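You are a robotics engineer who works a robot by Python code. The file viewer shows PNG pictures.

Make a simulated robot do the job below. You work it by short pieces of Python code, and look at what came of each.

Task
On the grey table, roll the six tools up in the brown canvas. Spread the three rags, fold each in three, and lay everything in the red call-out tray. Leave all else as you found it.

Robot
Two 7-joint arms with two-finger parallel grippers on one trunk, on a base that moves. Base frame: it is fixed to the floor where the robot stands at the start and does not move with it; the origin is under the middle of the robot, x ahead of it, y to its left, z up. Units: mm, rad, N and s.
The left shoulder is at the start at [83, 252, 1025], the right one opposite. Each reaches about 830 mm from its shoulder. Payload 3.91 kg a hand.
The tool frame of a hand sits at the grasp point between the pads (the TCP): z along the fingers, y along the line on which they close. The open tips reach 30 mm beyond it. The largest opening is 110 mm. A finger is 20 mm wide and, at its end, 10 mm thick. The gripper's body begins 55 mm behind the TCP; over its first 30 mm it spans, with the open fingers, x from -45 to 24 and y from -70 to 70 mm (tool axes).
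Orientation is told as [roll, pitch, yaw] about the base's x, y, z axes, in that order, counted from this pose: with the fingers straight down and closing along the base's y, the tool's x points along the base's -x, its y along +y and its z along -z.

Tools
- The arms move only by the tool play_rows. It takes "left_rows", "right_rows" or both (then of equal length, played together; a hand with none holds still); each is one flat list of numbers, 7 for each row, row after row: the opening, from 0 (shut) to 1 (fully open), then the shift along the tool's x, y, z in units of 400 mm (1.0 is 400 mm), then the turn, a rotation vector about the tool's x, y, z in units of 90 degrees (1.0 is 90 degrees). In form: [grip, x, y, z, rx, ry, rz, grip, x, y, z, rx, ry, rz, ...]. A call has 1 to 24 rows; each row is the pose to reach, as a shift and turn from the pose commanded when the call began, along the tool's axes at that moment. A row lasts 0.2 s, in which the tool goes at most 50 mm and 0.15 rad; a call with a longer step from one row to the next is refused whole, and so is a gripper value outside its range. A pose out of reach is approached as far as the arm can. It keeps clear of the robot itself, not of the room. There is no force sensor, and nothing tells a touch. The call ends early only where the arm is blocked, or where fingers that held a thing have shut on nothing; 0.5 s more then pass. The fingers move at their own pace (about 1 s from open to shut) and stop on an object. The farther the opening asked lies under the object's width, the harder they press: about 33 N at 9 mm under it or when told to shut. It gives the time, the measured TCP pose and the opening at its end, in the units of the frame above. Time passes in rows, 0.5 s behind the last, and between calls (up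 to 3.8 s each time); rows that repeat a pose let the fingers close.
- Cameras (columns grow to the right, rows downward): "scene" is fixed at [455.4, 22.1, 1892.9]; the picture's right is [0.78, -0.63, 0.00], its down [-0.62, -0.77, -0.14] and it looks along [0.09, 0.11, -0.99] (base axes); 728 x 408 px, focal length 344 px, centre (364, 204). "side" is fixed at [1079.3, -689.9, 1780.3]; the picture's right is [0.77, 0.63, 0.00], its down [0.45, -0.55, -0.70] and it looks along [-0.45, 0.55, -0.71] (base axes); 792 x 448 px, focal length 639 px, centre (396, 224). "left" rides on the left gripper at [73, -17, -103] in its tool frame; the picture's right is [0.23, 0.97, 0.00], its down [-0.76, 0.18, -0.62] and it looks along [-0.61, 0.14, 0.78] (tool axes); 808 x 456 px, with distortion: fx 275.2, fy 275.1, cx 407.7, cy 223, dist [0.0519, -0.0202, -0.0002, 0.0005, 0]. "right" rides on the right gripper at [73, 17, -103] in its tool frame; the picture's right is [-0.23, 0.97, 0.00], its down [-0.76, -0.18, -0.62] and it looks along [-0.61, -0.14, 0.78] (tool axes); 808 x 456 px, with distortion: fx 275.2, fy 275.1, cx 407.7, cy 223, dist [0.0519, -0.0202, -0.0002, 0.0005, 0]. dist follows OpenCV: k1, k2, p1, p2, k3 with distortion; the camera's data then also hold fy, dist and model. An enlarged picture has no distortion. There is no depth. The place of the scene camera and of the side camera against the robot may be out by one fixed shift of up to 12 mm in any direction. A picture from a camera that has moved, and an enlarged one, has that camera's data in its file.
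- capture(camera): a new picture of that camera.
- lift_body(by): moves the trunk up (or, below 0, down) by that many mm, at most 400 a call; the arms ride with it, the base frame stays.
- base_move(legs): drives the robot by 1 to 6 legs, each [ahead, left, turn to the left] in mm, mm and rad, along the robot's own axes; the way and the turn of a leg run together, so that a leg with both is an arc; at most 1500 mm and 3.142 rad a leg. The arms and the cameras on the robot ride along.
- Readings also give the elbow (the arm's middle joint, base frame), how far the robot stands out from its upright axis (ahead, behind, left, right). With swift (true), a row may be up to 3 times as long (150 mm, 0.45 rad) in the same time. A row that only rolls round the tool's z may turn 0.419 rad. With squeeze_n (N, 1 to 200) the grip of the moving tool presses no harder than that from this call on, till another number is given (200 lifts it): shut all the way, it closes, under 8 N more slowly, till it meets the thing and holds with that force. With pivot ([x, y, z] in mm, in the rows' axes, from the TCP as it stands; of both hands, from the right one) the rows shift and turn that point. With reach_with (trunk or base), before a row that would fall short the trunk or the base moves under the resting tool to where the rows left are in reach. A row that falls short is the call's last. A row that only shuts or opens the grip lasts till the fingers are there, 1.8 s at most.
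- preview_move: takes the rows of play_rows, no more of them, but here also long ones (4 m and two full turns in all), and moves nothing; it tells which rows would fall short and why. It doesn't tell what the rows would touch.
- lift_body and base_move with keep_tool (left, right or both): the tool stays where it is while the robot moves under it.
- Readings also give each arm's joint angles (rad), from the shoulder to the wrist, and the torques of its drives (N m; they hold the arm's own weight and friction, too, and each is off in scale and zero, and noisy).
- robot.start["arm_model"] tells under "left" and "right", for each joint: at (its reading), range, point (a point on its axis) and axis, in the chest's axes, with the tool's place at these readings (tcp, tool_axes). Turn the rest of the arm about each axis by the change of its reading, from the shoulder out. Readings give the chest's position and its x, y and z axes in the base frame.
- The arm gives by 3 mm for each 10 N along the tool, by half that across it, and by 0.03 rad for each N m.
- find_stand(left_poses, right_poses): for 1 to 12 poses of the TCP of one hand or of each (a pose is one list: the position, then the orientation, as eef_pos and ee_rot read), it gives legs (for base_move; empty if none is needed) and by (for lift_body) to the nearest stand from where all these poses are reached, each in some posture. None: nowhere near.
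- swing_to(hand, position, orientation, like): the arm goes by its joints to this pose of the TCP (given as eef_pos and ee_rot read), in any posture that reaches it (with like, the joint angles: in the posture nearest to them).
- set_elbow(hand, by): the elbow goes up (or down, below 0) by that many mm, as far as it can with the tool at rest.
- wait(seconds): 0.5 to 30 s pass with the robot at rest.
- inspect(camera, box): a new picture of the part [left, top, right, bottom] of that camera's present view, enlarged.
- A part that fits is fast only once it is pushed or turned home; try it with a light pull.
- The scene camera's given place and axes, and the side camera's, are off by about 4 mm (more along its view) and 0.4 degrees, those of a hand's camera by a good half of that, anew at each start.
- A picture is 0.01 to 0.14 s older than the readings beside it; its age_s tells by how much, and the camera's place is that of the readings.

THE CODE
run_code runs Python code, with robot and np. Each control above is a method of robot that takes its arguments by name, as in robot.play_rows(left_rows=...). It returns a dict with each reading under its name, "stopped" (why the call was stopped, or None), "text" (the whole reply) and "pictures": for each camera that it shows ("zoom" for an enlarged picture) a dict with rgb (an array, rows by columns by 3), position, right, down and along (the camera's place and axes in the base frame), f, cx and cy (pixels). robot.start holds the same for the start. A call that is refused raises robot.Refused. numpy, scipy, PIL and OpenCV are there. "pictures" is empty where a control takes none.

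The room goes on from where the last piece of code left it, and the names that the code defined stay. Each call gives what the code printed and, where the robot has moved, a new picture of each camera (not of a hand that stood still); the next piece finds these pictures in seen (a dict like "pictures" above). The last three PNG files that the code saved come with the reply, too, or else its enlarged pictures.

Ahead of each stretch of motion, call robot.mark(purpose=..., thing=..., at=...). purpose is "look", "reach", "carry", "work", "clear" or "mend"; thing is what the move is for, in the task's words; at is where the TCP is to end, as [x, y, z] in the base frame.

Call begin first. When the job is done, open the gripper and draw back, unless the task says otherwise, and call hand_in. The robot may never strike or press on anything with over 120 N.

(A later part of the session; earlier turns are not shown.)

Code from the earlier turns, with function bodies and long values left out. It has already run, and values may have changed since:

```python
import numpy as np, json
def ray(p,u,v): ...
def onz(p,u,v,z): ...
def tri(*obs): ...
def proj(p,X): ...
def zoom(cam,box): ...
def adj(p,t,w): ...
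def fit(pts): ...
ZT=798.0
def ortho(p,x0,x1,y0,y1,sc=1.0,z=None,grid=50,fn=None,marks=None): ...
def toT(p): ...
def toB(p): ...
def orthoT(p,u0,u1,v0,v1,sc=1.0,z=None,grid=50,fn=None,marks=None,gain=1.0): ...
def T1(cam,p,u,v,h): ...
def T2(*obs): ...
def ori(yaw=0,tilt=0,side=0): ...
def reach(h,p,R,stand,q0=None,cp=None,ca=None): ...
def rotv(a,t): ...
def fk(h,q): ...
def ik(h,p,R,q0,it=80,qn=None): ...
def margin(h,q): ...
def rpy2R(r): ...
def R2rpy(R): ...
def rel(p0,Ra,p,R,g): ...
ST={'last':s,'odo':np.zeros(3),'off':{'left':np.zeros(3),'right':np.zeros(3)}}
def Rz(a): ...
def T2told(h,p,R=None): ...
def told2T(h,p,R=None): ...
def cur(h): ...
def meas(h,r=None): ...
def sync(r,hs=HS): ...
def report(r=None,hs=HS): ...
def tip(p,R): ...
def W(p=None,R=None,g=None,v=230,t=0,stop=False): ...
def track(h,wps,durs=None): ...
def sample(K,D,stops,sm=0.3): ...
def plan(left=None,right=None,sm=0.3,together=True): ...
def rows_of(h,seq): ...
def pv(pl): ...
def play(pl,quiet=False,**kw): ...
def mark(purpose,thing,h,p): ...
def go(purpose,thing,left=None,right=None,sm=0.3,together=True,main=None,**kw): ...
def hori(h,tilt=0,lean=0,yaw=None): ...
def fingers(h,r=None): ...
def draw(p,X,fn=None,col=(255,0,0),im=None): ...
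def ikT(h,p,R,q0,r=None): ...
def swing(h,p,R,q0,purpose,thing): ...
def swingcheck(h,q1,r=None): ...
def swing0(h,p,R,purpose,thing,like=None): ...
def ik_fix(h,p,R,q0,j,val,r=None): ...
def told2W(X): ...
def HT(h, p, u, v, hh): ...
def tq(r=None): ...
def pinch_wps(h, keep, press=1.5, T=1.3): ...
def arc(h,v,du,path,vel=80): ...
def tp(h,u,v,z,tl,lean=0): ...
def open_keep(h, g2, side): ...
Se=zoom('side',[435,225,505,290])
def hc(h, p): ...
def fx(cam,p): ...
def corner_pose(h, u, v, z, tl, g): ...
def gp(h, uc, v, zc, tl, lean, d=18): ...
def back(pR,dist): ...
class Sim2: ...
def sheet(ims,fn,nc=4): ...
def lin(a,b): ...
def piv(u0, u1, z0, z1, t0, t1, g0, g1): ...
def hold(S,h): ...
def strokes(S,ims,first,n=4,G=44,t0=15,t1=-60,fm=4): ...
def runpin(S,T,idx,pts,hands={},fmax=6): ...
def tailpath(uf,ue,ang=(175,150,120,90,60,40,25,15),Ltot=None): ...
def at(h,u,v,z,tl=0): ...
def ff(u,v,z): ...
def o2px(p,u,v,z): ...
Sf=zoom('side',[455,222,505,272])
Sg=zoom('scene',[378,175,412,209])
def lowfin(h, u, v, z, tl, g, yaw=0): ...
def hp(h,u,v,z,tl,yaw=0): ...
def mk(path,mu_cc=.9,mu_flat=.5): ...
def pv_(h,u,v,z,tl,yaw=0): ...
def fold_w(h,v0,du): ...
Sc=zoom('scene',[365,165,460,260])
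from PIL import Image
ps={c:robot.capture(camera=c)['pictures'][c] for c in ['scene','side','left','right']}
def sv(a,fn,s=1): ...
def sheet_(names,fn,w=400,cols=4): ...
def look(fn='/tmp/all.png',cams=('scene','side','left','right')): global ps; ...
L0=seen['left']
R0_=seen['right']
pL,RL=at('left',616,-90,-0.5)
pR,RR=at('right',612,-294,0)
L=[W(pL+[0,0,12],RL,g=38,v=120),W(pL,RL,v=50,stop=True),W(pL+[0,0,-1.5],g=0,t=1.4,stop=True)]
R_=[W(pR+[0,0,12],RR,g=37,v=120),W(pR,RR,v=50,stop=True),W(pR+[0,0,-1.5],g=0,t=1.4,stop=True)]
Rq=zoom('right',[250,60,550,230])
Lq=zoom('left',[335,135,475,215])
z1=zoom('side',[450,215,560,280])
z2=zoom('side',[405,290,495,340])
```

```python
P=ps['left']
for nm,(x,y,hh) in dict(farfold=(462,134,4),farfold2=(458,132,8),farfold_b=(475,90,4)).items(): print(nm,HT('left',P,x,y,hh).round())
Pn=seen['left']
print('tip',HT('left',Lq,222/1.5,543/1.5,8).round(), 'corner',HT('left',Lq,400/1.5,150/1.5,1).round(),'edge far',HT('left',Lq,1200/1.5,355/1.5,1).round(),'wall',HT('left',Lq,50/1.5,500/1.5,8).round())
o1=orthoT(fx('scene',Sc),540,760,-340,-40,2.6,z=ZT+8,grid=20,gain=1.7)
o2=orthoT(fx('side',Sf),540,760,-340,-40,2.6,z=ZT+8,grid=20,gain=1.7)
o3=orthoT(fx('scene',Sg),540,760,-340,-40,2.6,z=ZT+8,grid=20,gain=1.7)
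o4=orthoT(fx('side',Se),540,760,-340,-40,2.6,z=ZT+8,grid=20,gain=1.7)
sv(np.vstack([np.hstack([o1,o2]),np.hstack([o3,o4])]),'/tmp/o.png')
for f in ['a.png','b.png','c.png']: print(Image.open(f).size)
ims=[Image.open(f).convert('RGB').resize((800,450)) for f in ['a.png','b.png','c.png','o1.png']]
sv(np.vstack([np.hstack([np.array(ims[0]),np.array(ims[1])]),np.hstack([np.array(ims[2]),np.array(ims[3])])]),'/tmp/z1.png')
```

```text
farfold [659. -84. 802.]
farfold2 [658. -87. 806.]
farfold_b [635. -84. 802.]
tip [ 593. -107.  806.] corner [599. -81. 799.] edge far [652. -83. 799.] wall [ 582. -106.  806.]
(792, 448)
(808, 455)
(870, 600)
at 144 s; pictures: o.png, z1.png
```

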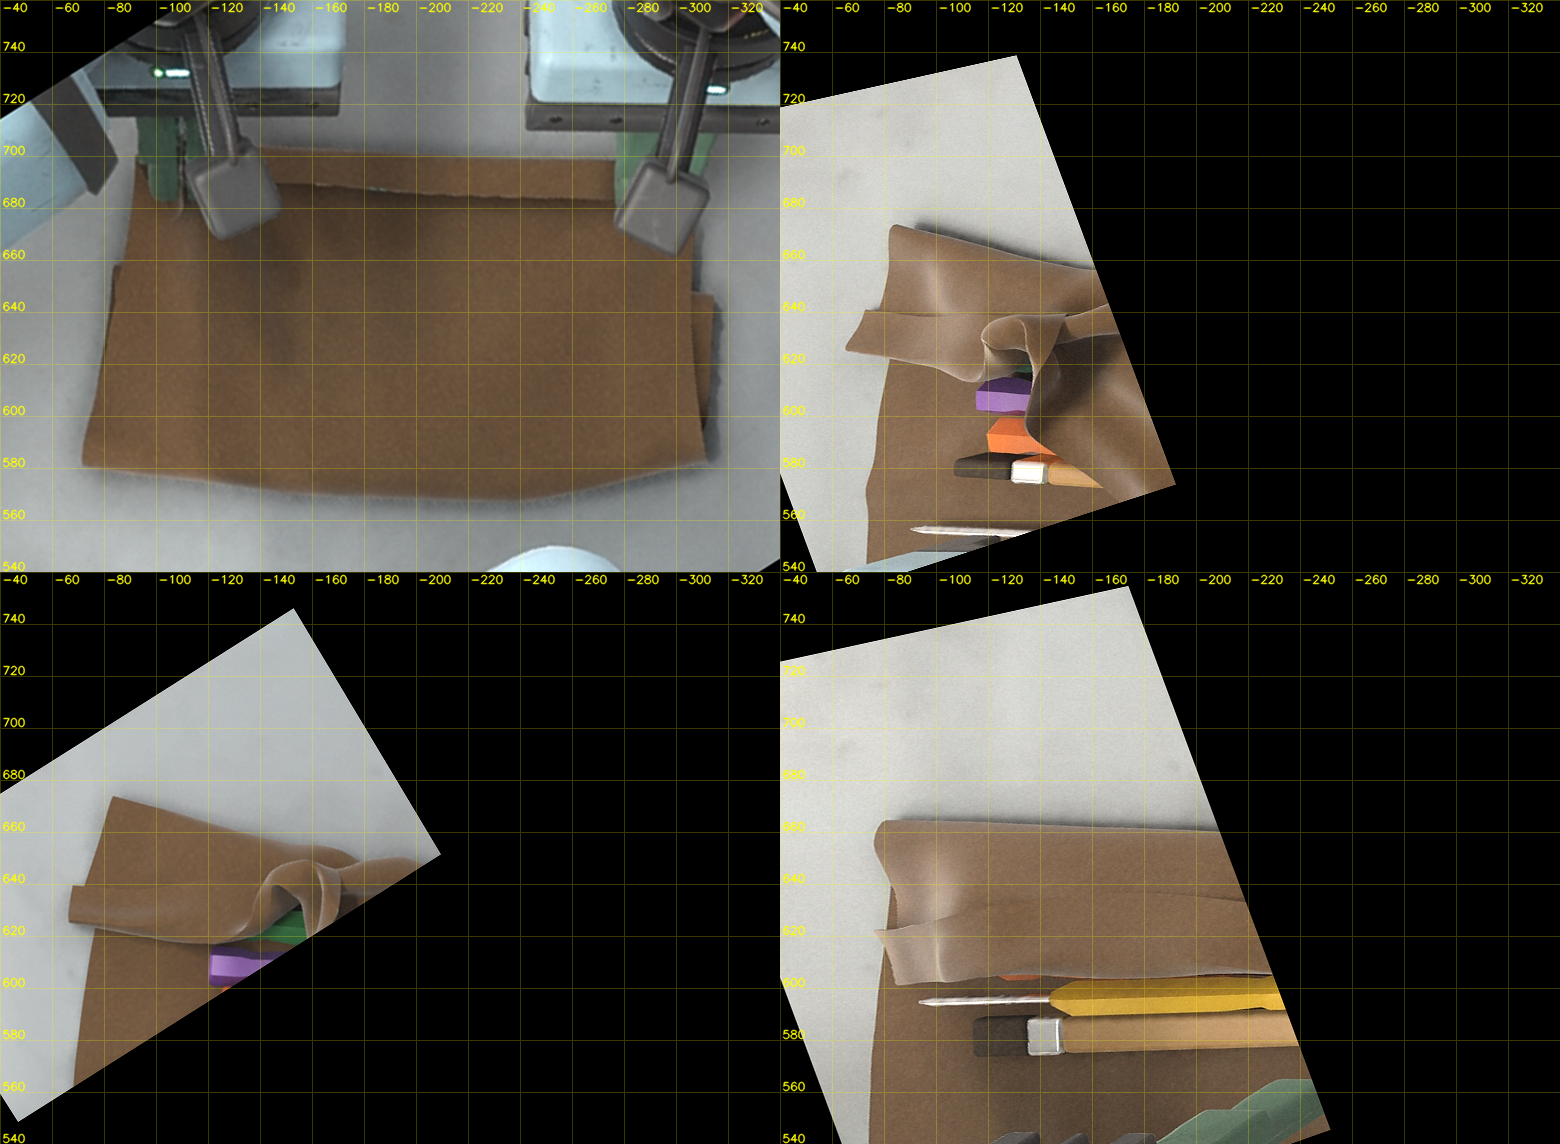

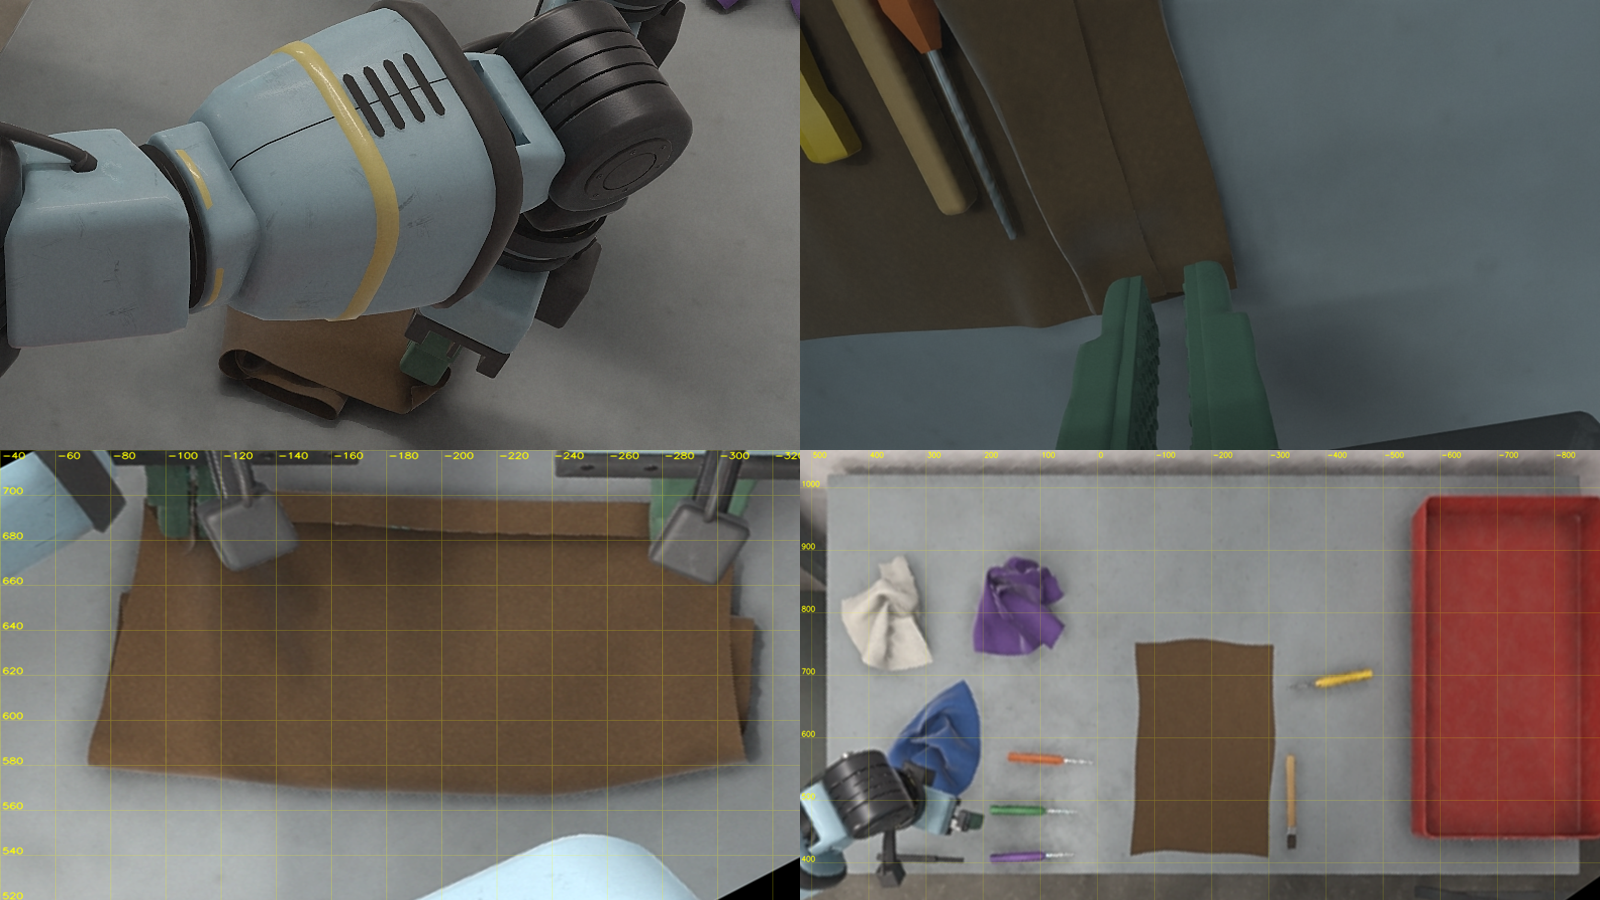

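```python
p,R,_=cur('left')
a=at('left',624,-91,24)[0]; b=at('left',624,-91,-1)[0]
L=[W(p+[0,0,5],g=14,t=0.4),W(at('left',618,-90,23)[0],g=20,t=0.4),W(a,g=72,t=0.6),W(b+[0,0,8],v=70),W(b,v=40,stop=True)]
go('mend','left end of the canvas roll',left=L,squeeze_n=30)
Lq=zoom('left',[290,90,590,260]); sv(np.clip(Lq['rgb']*1.9,0,255),'/tmp/z2.png',1.3)
z1=zoom('side',[450,215,560,280]); sv(np.clip(z1['rgb']*1.6,0,255),'/tmp/z1.png')
```

```text
t=147.0 left at [624.3 -91.6 831.9] err [ 0.3 -0.6  4.9] rot 0.010 grip 71.6 q [ 2.1   0.38 -1.49  1.64  1.51 -1.62 -0.34] (0.39, 6) elb [ 497.  190. 1006.]
at 148 s; pictures: scene, right, left, side, z2.png, z1.png
```

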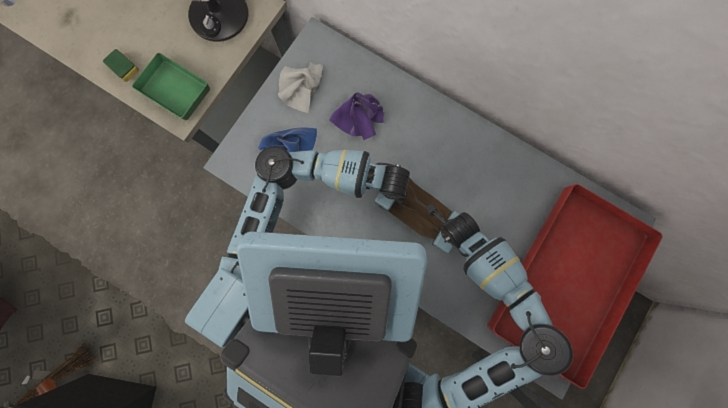

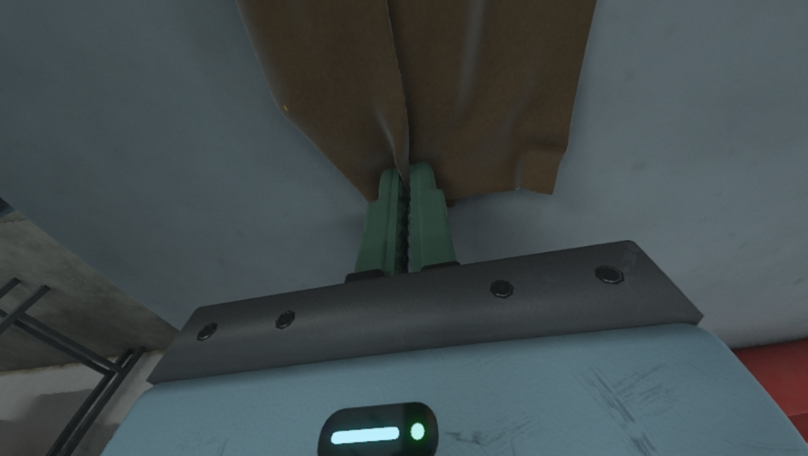

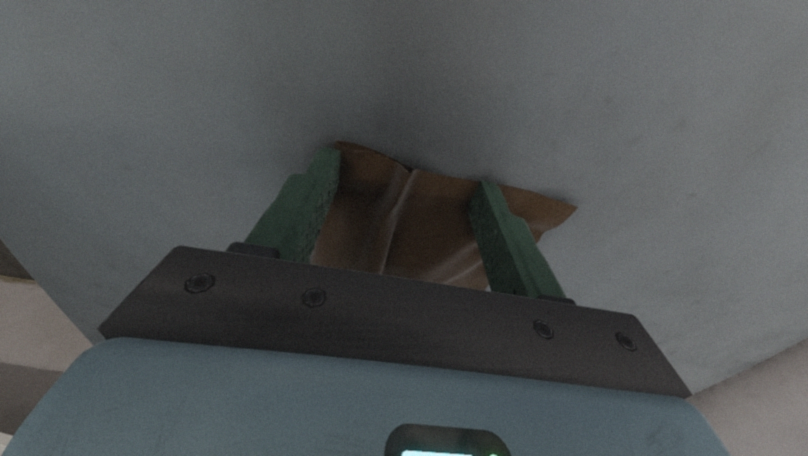

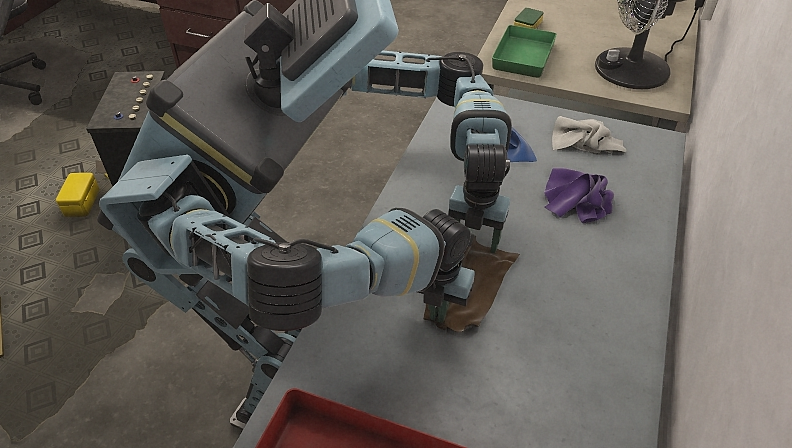

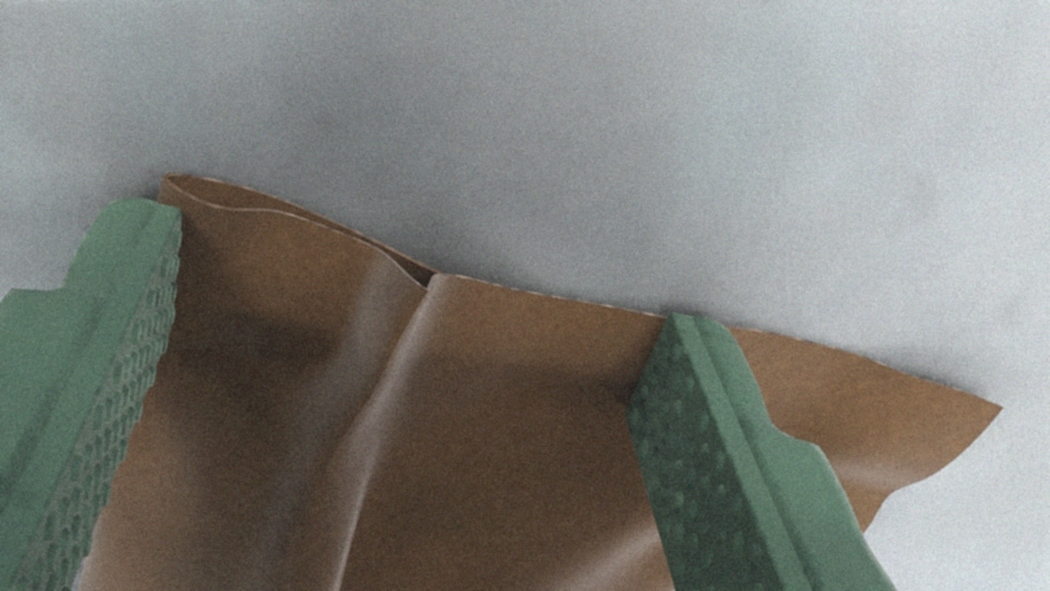

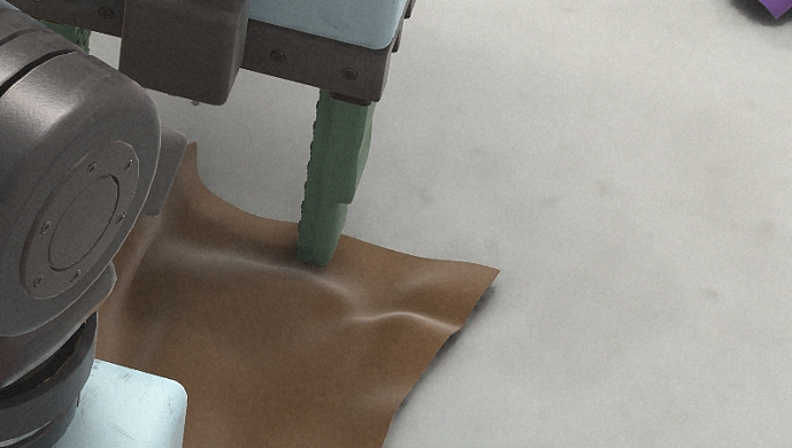

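```python
print(ST['last']['right_gripper_width']); report(hs=['right'])
z2=zoom('side',[415,298,475,332]); Rq=zoom('right',[335,135,475,215])
sv(np.clip(z2['rgb']*2.2,0,255),'/tmp/z1.png',1.4); sv(np.clip(Rq['rgb']*2.0,0,255),'/tmp/z2.png',1.3)
```

```text
4.4
t=147.0 right at [ 611.5 -294.   830.4] err [-0.5  0.   3.9] rot 0.007 grip 4.4 q [ 2.55  0.5  -2.07  1.82 -1.3   1.2  -0.38] (0.41, 1) elb [ 479. -554. 1123.]
at 148 s; pictures: z1.png, z2.png
```

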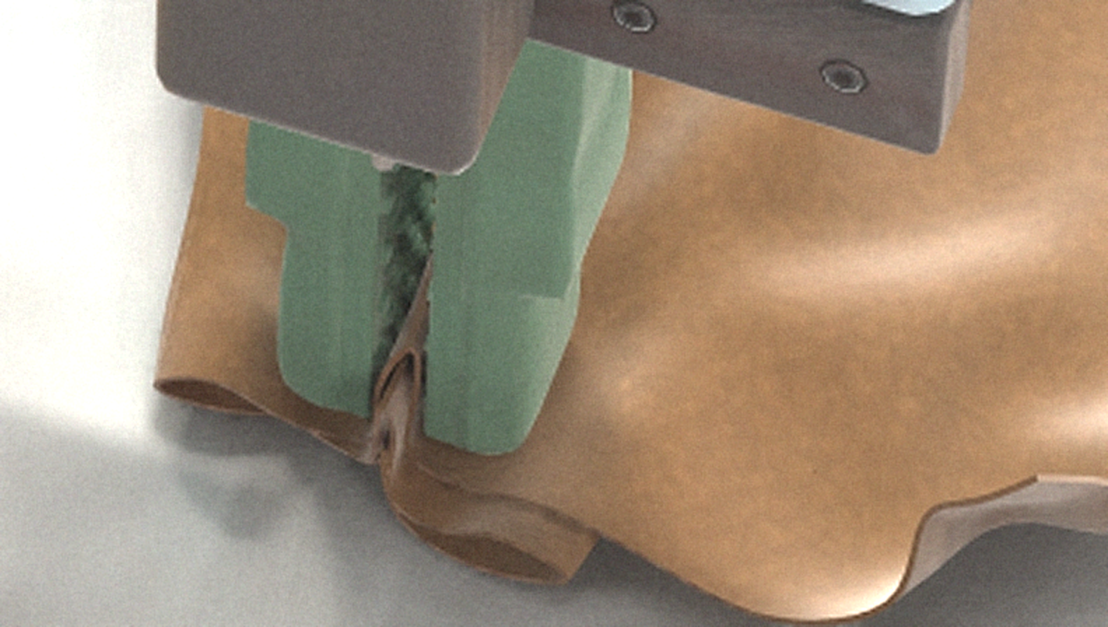

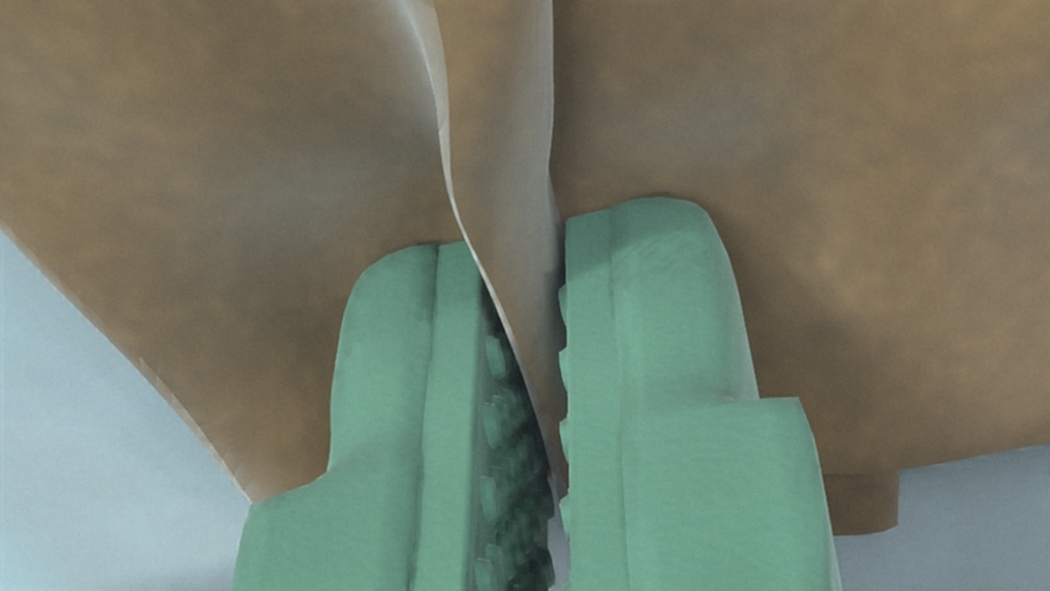

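```python
p,R,_=cur('left')
go('mend','left end of the canvas roll',left=[W(p+[-9,0,0.5],g=0,t=1.6,stop=True)],squeeze_n=30)
Lq=zoom('left',[320,120,500,222]); sv(np.clip(Lq['rgb']*1.9,0,255),'/tmp/z2.png',1.3)
z1=zoom('side',[400,230,550,345]); sv(np.clip(z1['rgb']*1.6,0,255),'/tmp/z1.png')
print(ST['last']['right_gripper_width'])
```

```text
t=155.9 left at [615.2 -91.5 832.1] err [ 0.2 -0.5  4.6] rot 0.011 grip 6.8 q [ 2.09  0.4  -1.49  1.68  1.51 -1.62 -0.3 ] (0.39, 6) elb [ 496.  195. 1005.]
4.4
at 156 s; pictures: scene, left, side, z2.png, z1.png
```

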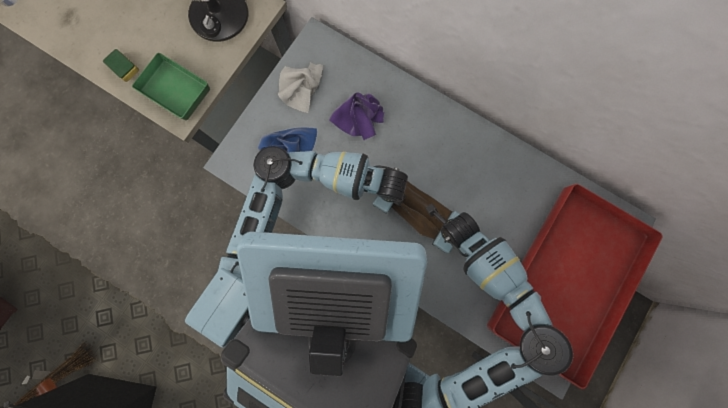

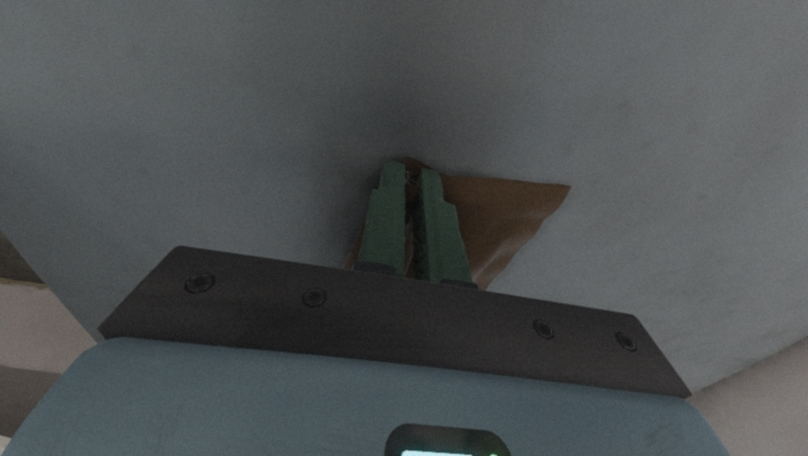

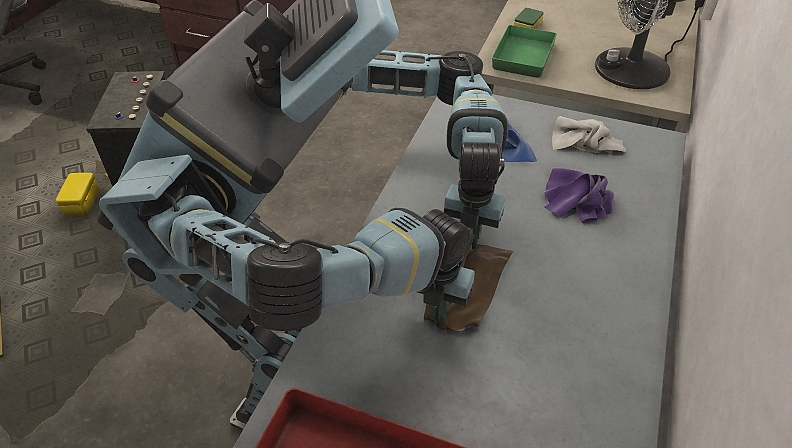

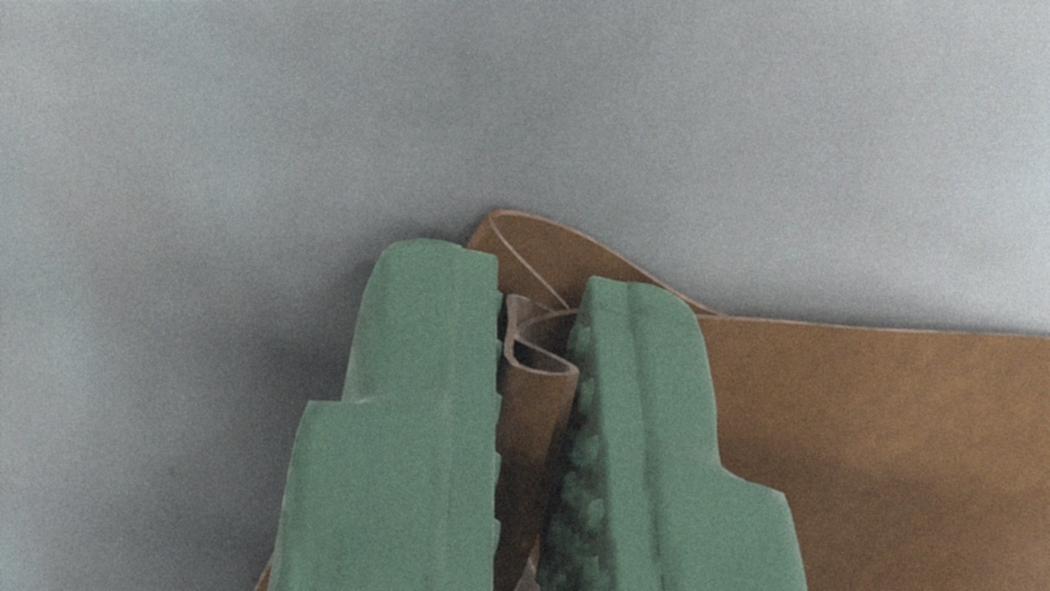

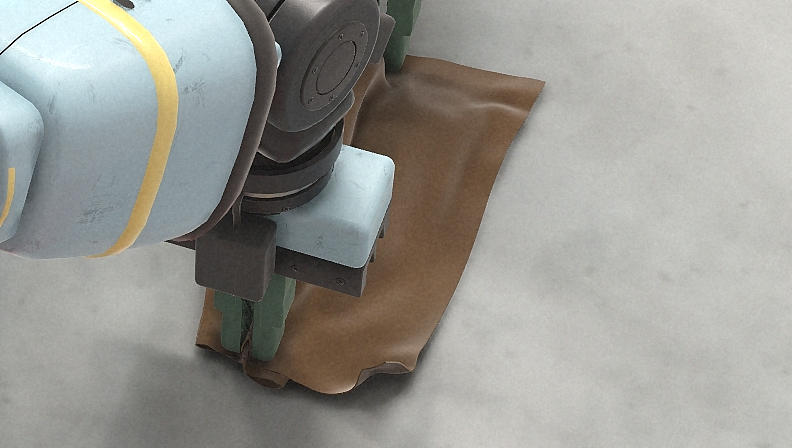

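```python
L=[W(at('left',616,-95,30)[0],v=50)]; R_=[W(at('right',614,-291,30)[0],v=50)]
go('work','canvas roll, turned onto its loose end',L,R_,squeeze_n=30)
Lq=zoom('left',[300,100,540,236]); Rq=zoom('right',[200,0,600,226]); sv(np.vstack([np.clip(Lq['rgb']*1.9,0,255),np.clip(Rq['rgb']*1.9,0,255)]),'/tmp/z2.png')
z1=zoom('side',[400,225,550,340]); sv(np.clip(z1['rgb']*1.6,0,255),'/tmp/z1.png',1.4)
```

```text
t=157.2 left at [616.1 -95.  859.5] err [0.1 0.  1.5] rot 0.005 grip 6.7 q [ 2.14  0.38 -1.47  1.67  1.56 -1.66 -0.3 ] (0.35, 6) elb [ 498.  190. 1023.]
t=157.2 right at [ 613.4 -291.1  857.7] err [-0.6 -0.1 -0.3] rot 0.005 grip 3.0 q [ 2.6   0.49 -2.05  1.8  -1.25  1.24 -0.4 ] (0.37, 1) elb [ 474. -552. 1138.]
at 157 s; pictures: scene, right, left, side, z2.png, z1.png
```

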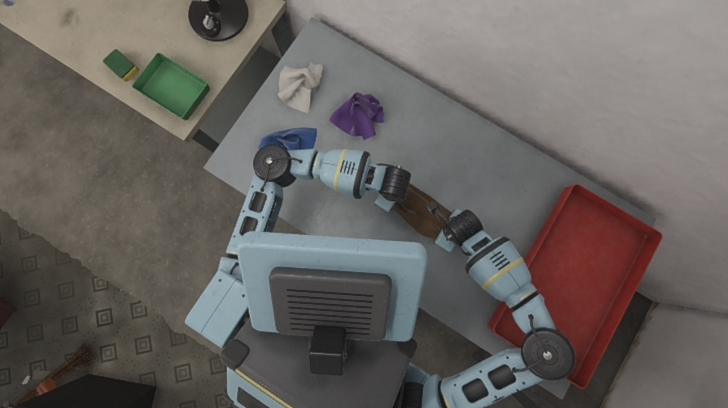

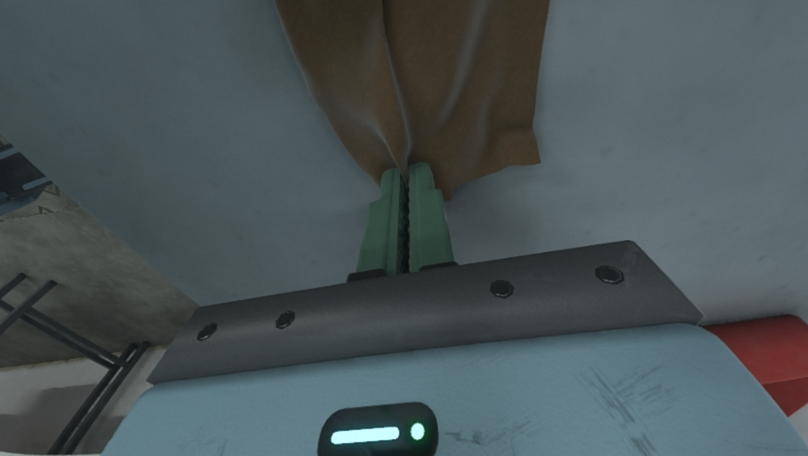

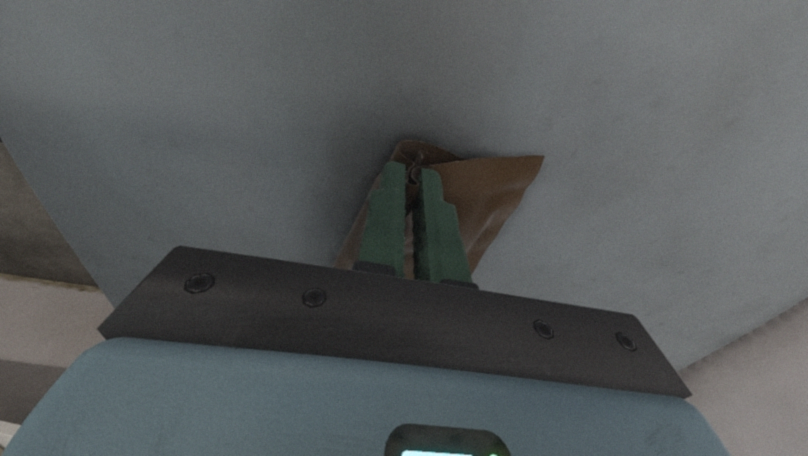

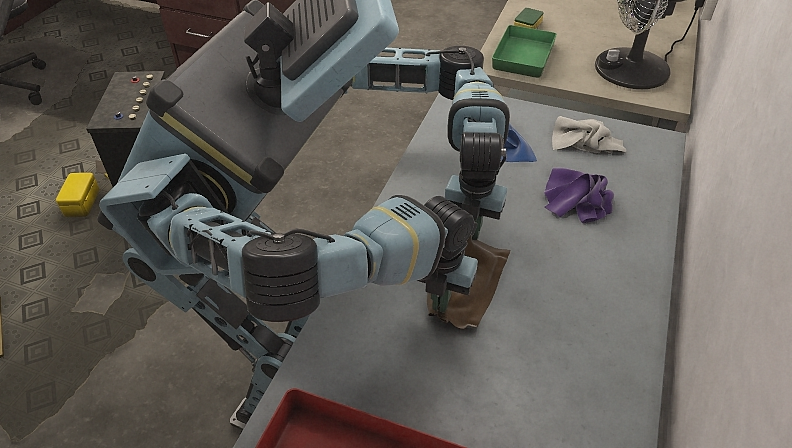

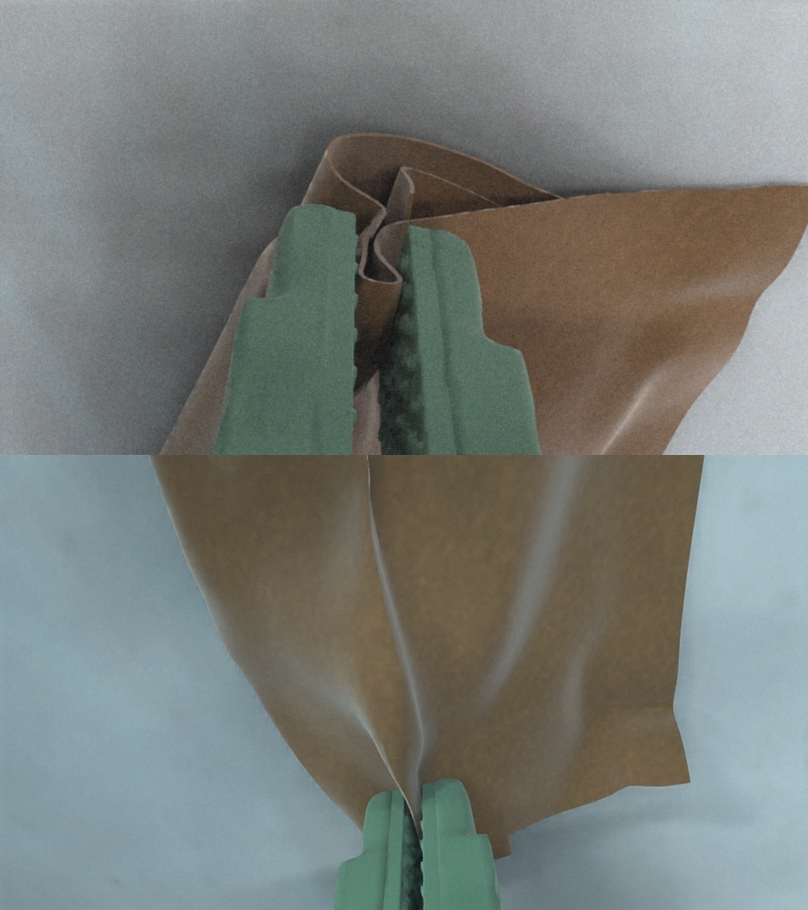

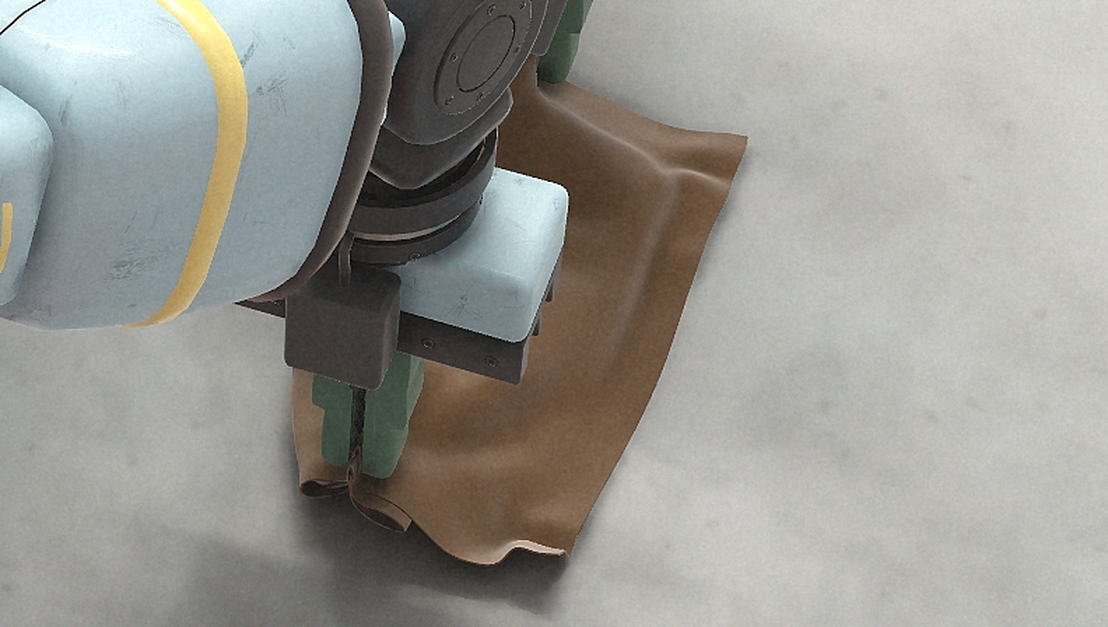

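```python
L=[W(at('left',617,-98,62)[0],v=45)]; R_=[W(at('right',616,-290,44)[0],v=45)]
go('work','canvas roll, turned onto its loose end',L,R_,squeeze_n=30)
Lq=zoom('left',[290,70,550,217]); Rq=zoom('right',[200,0,600,226]); sv(np.vstack([np.clip(Lq['rgb']*1.9,0,255),np.clip(Rq['rgb']*1.9,0,255)]),'/tmp/z2.png')
z1=zoom('side',[400,215,550,340]); sv(np.clip(z1['rgb']*1.6,0,255),'/tmp/z1.png',1.4)
```

```text
t=158.7 left at [617.3 -98.1 891.5] err [ 0.3 -0.1  1.5] rot 0.005 grip 6.3 q [ 2.19  0.36 -1.44  1.65  1.6  -1.71 -0.3 ] (0.3, 6) elb [ 499.  184. 1038.]
t=158.7 right at [ 616.3 -290.5  871.7] err [ 0.3 -0.5 -0.3] rot 0.004 grip 3.0 q [ 2.62  0.49 -2.03  1.79 -1.23  1.26 -0.41] (0.35, 1) elb [ 472. -552. 1143.]
at 159 s; pictures: scene, right, left, side, z2.png, z1.png
```

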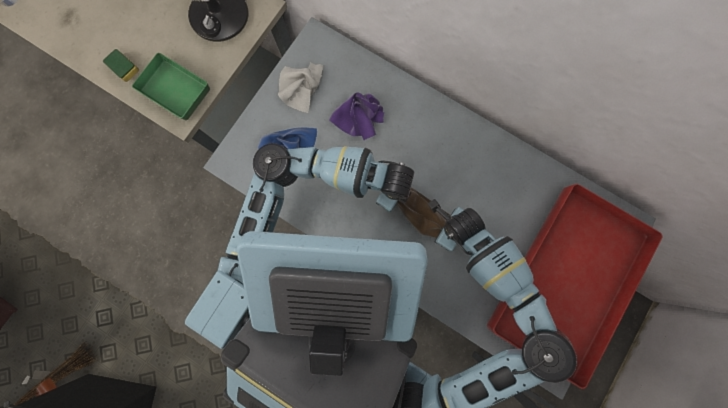

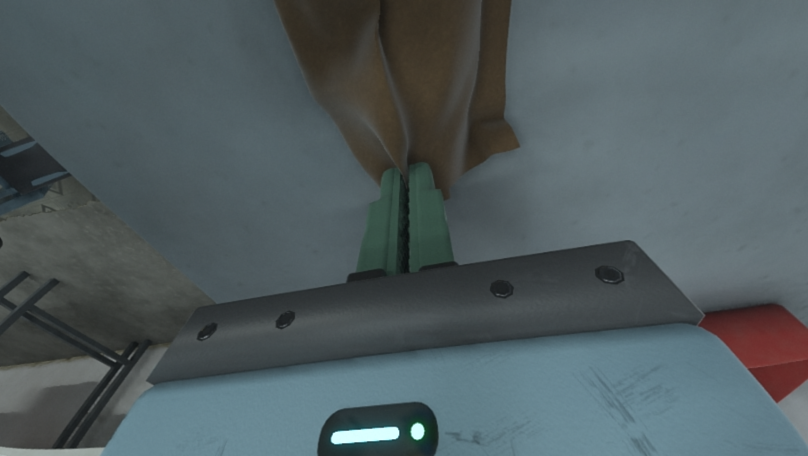

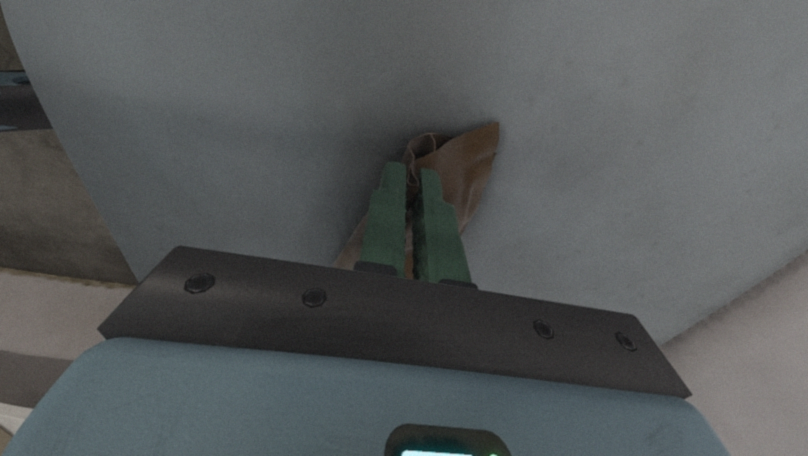

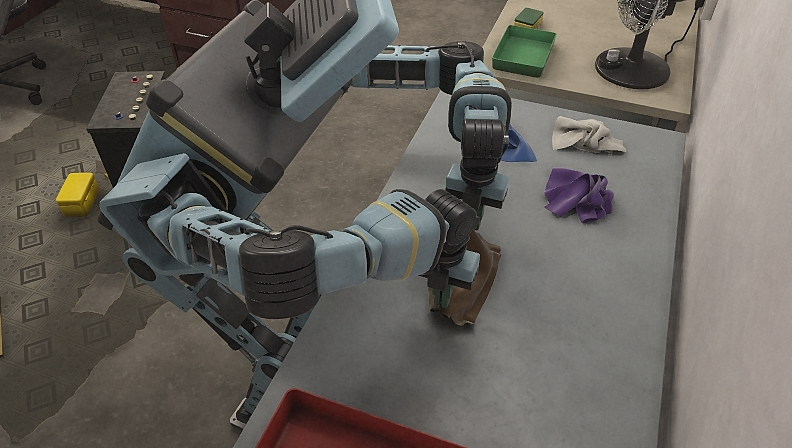

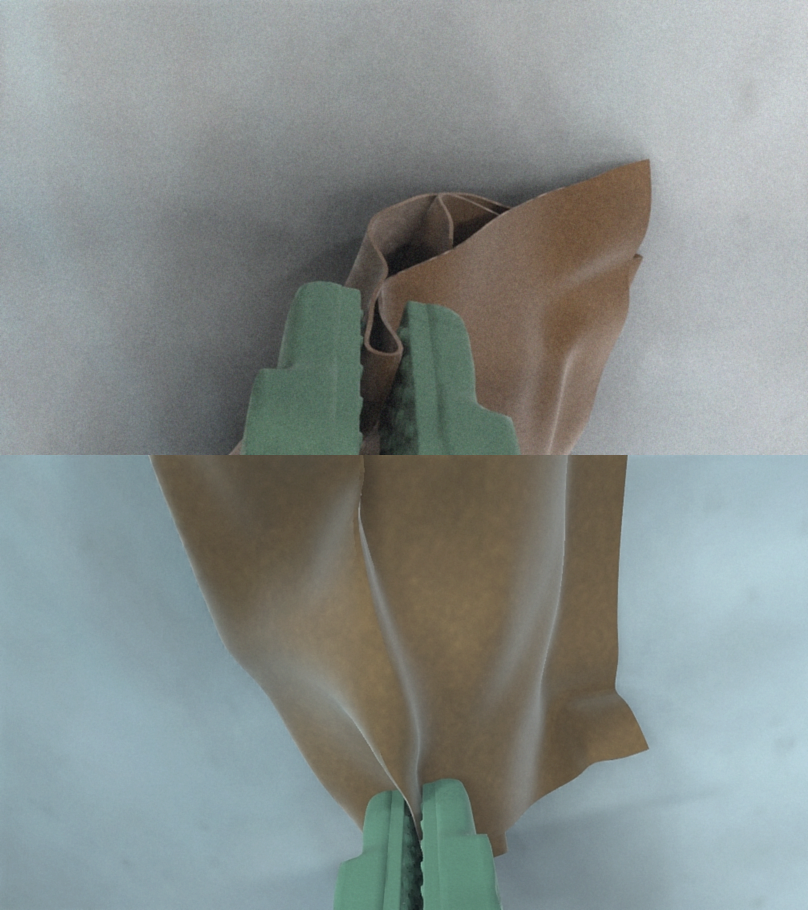

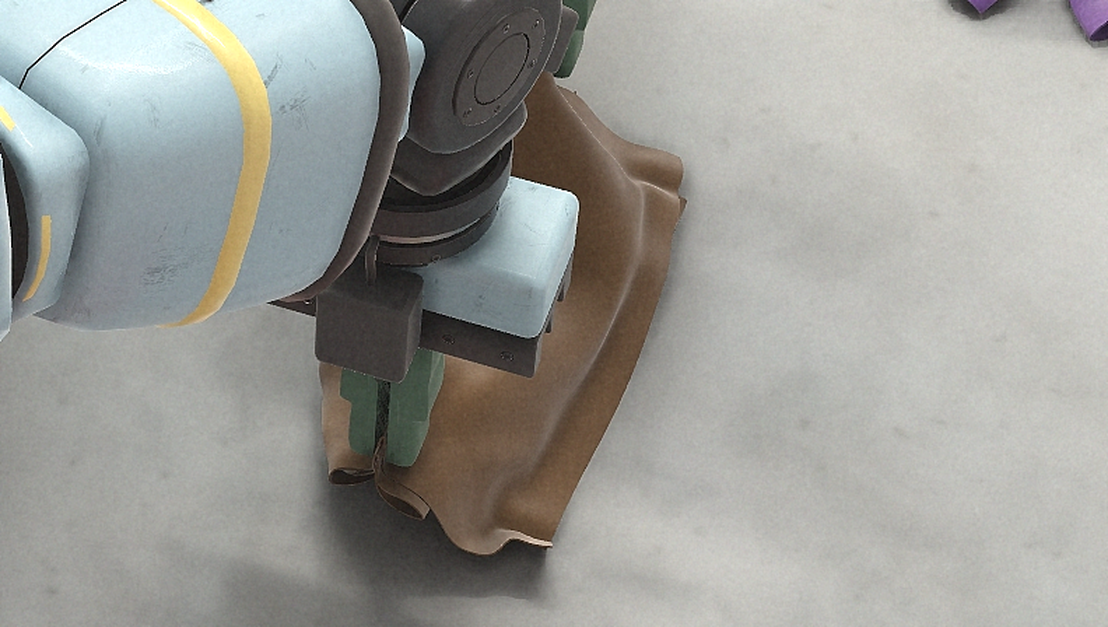

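```python
def pose(h,u,v,z,tl=0,lean=0,yaw=-90):
    R=hori(h,tl,lean,yaw); return tip([u,v,ZT+z],R),R
print(pose('right',614,-292,5,lean=12)[1].round(2))
L=[W(at('left',618,-93,7)[0],v=80,stop=True),W(at('left',618,-93,9)[0],g=40,t=0.5),W(at('left',617,-100,48)[0],g=70,v=120),W(at('left',614,-138,50)[0],g=106,v=120,t=0.5)]
R_=[W(*pose('right',614,-292,6,lean=6),v=80,stop=True),W(*pose('right',614,-292,6,lean=12),t=0.5),W(t=0.2),W(t=0.2)]
go('mend','left end of the canvas roll',L,R_,squeeze_n=30)
Lq=zoom('left',[230,40,630,266]); Rq=zoom('right',[200,0,600,226]); sv(np.vstack([np.clip(Lq['rgb']*1.9,0,255),np.clip(Rq['rgb']*1.9,0,255)]),'/tmp/z2.png')
z1=zoom('side',[400,225,550,340]); sv(np.clip(z1['rgb']*1.6,0,255),'/tmp/z1.png',1.4)
```

```text
[[-0.    1.    0.  ]
 [ 0.98  0.    0.21]
 [ 0.21  0.   -0.98]]
t=161.8 left at [ 613.7 -138.4  879.3] err [-0.3 -0.4  1.3] rot 0.007 grip 106.0 q [ 2.17  0.26 -1.45  1.58  1.58 -1.69 -0.26] (0.32, 6) elb [ 507.  150. 1031.]
t=161.8 right at [ 614.  -298.7  834.2] err [ 0.  -0.5  0.9] rot 0.002 grip 3.0 q [ 2.5   0.63 -2.02  1.85 -1.27  1.08 -0.48] (0.46, 1) elb [ 463. -594. 1105.]
at 162 s; pictures: scene, right, left, side, z2.png, z1.png
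```

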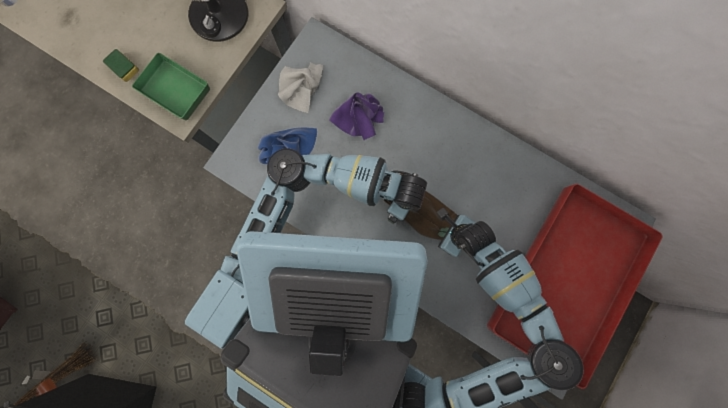

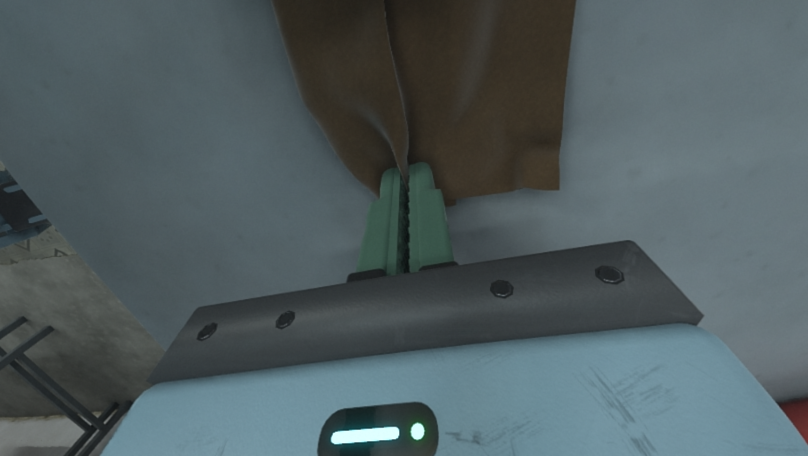

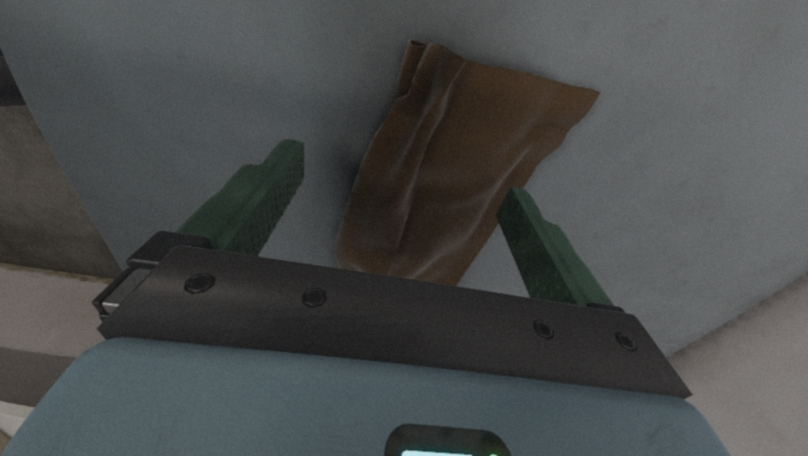

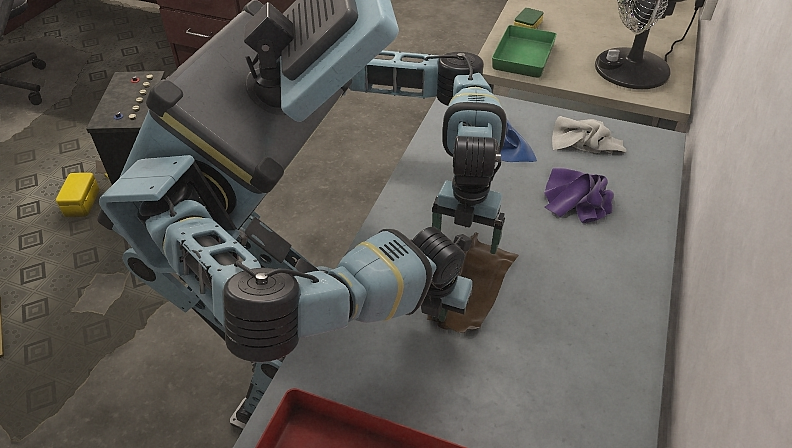

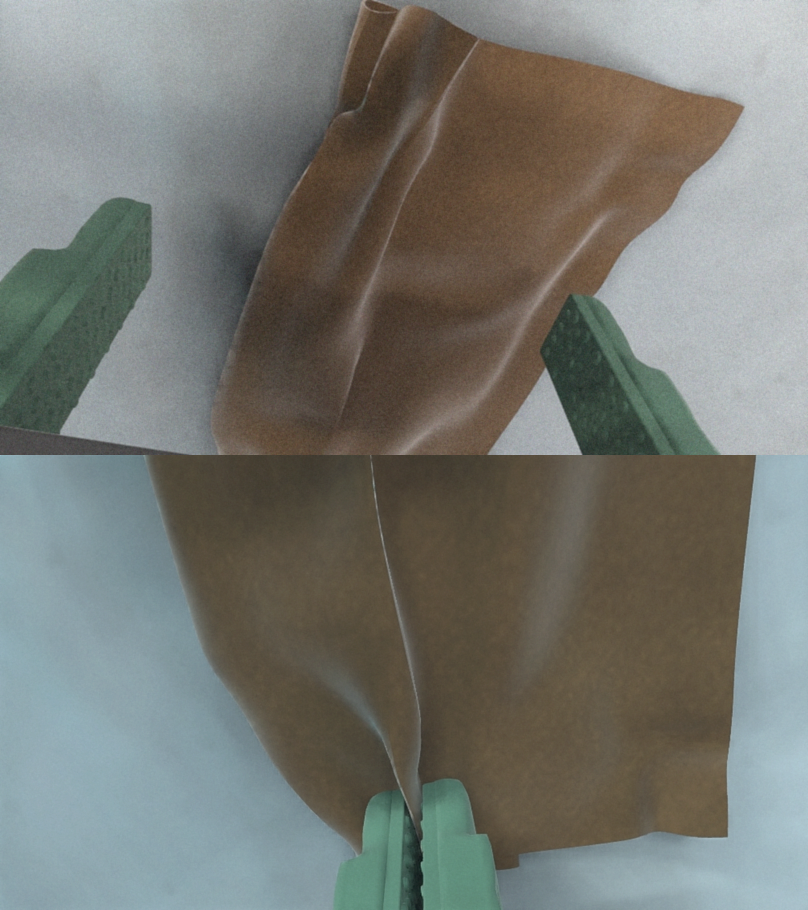

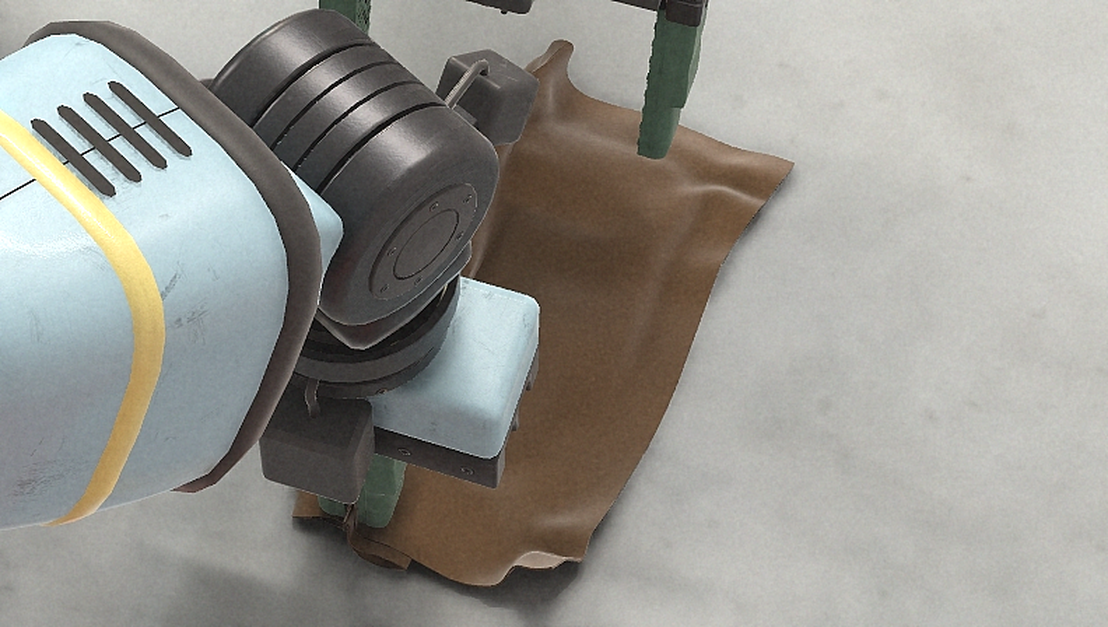

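```python
o1=orthoT(fx('left',seen['left']),540,740,-260,-50,3.5,z=ZT+10,grid=20,gain=2.0)
o2=orthoT(fx('side',z1),540,740,-260,-50,3.5,z=ZT+10,grid=20,gain=1.7)
sv(np.hstack([o1,o2]),'/tmp/o.png')
```

```text
at 162 s; pictures: o.png
```

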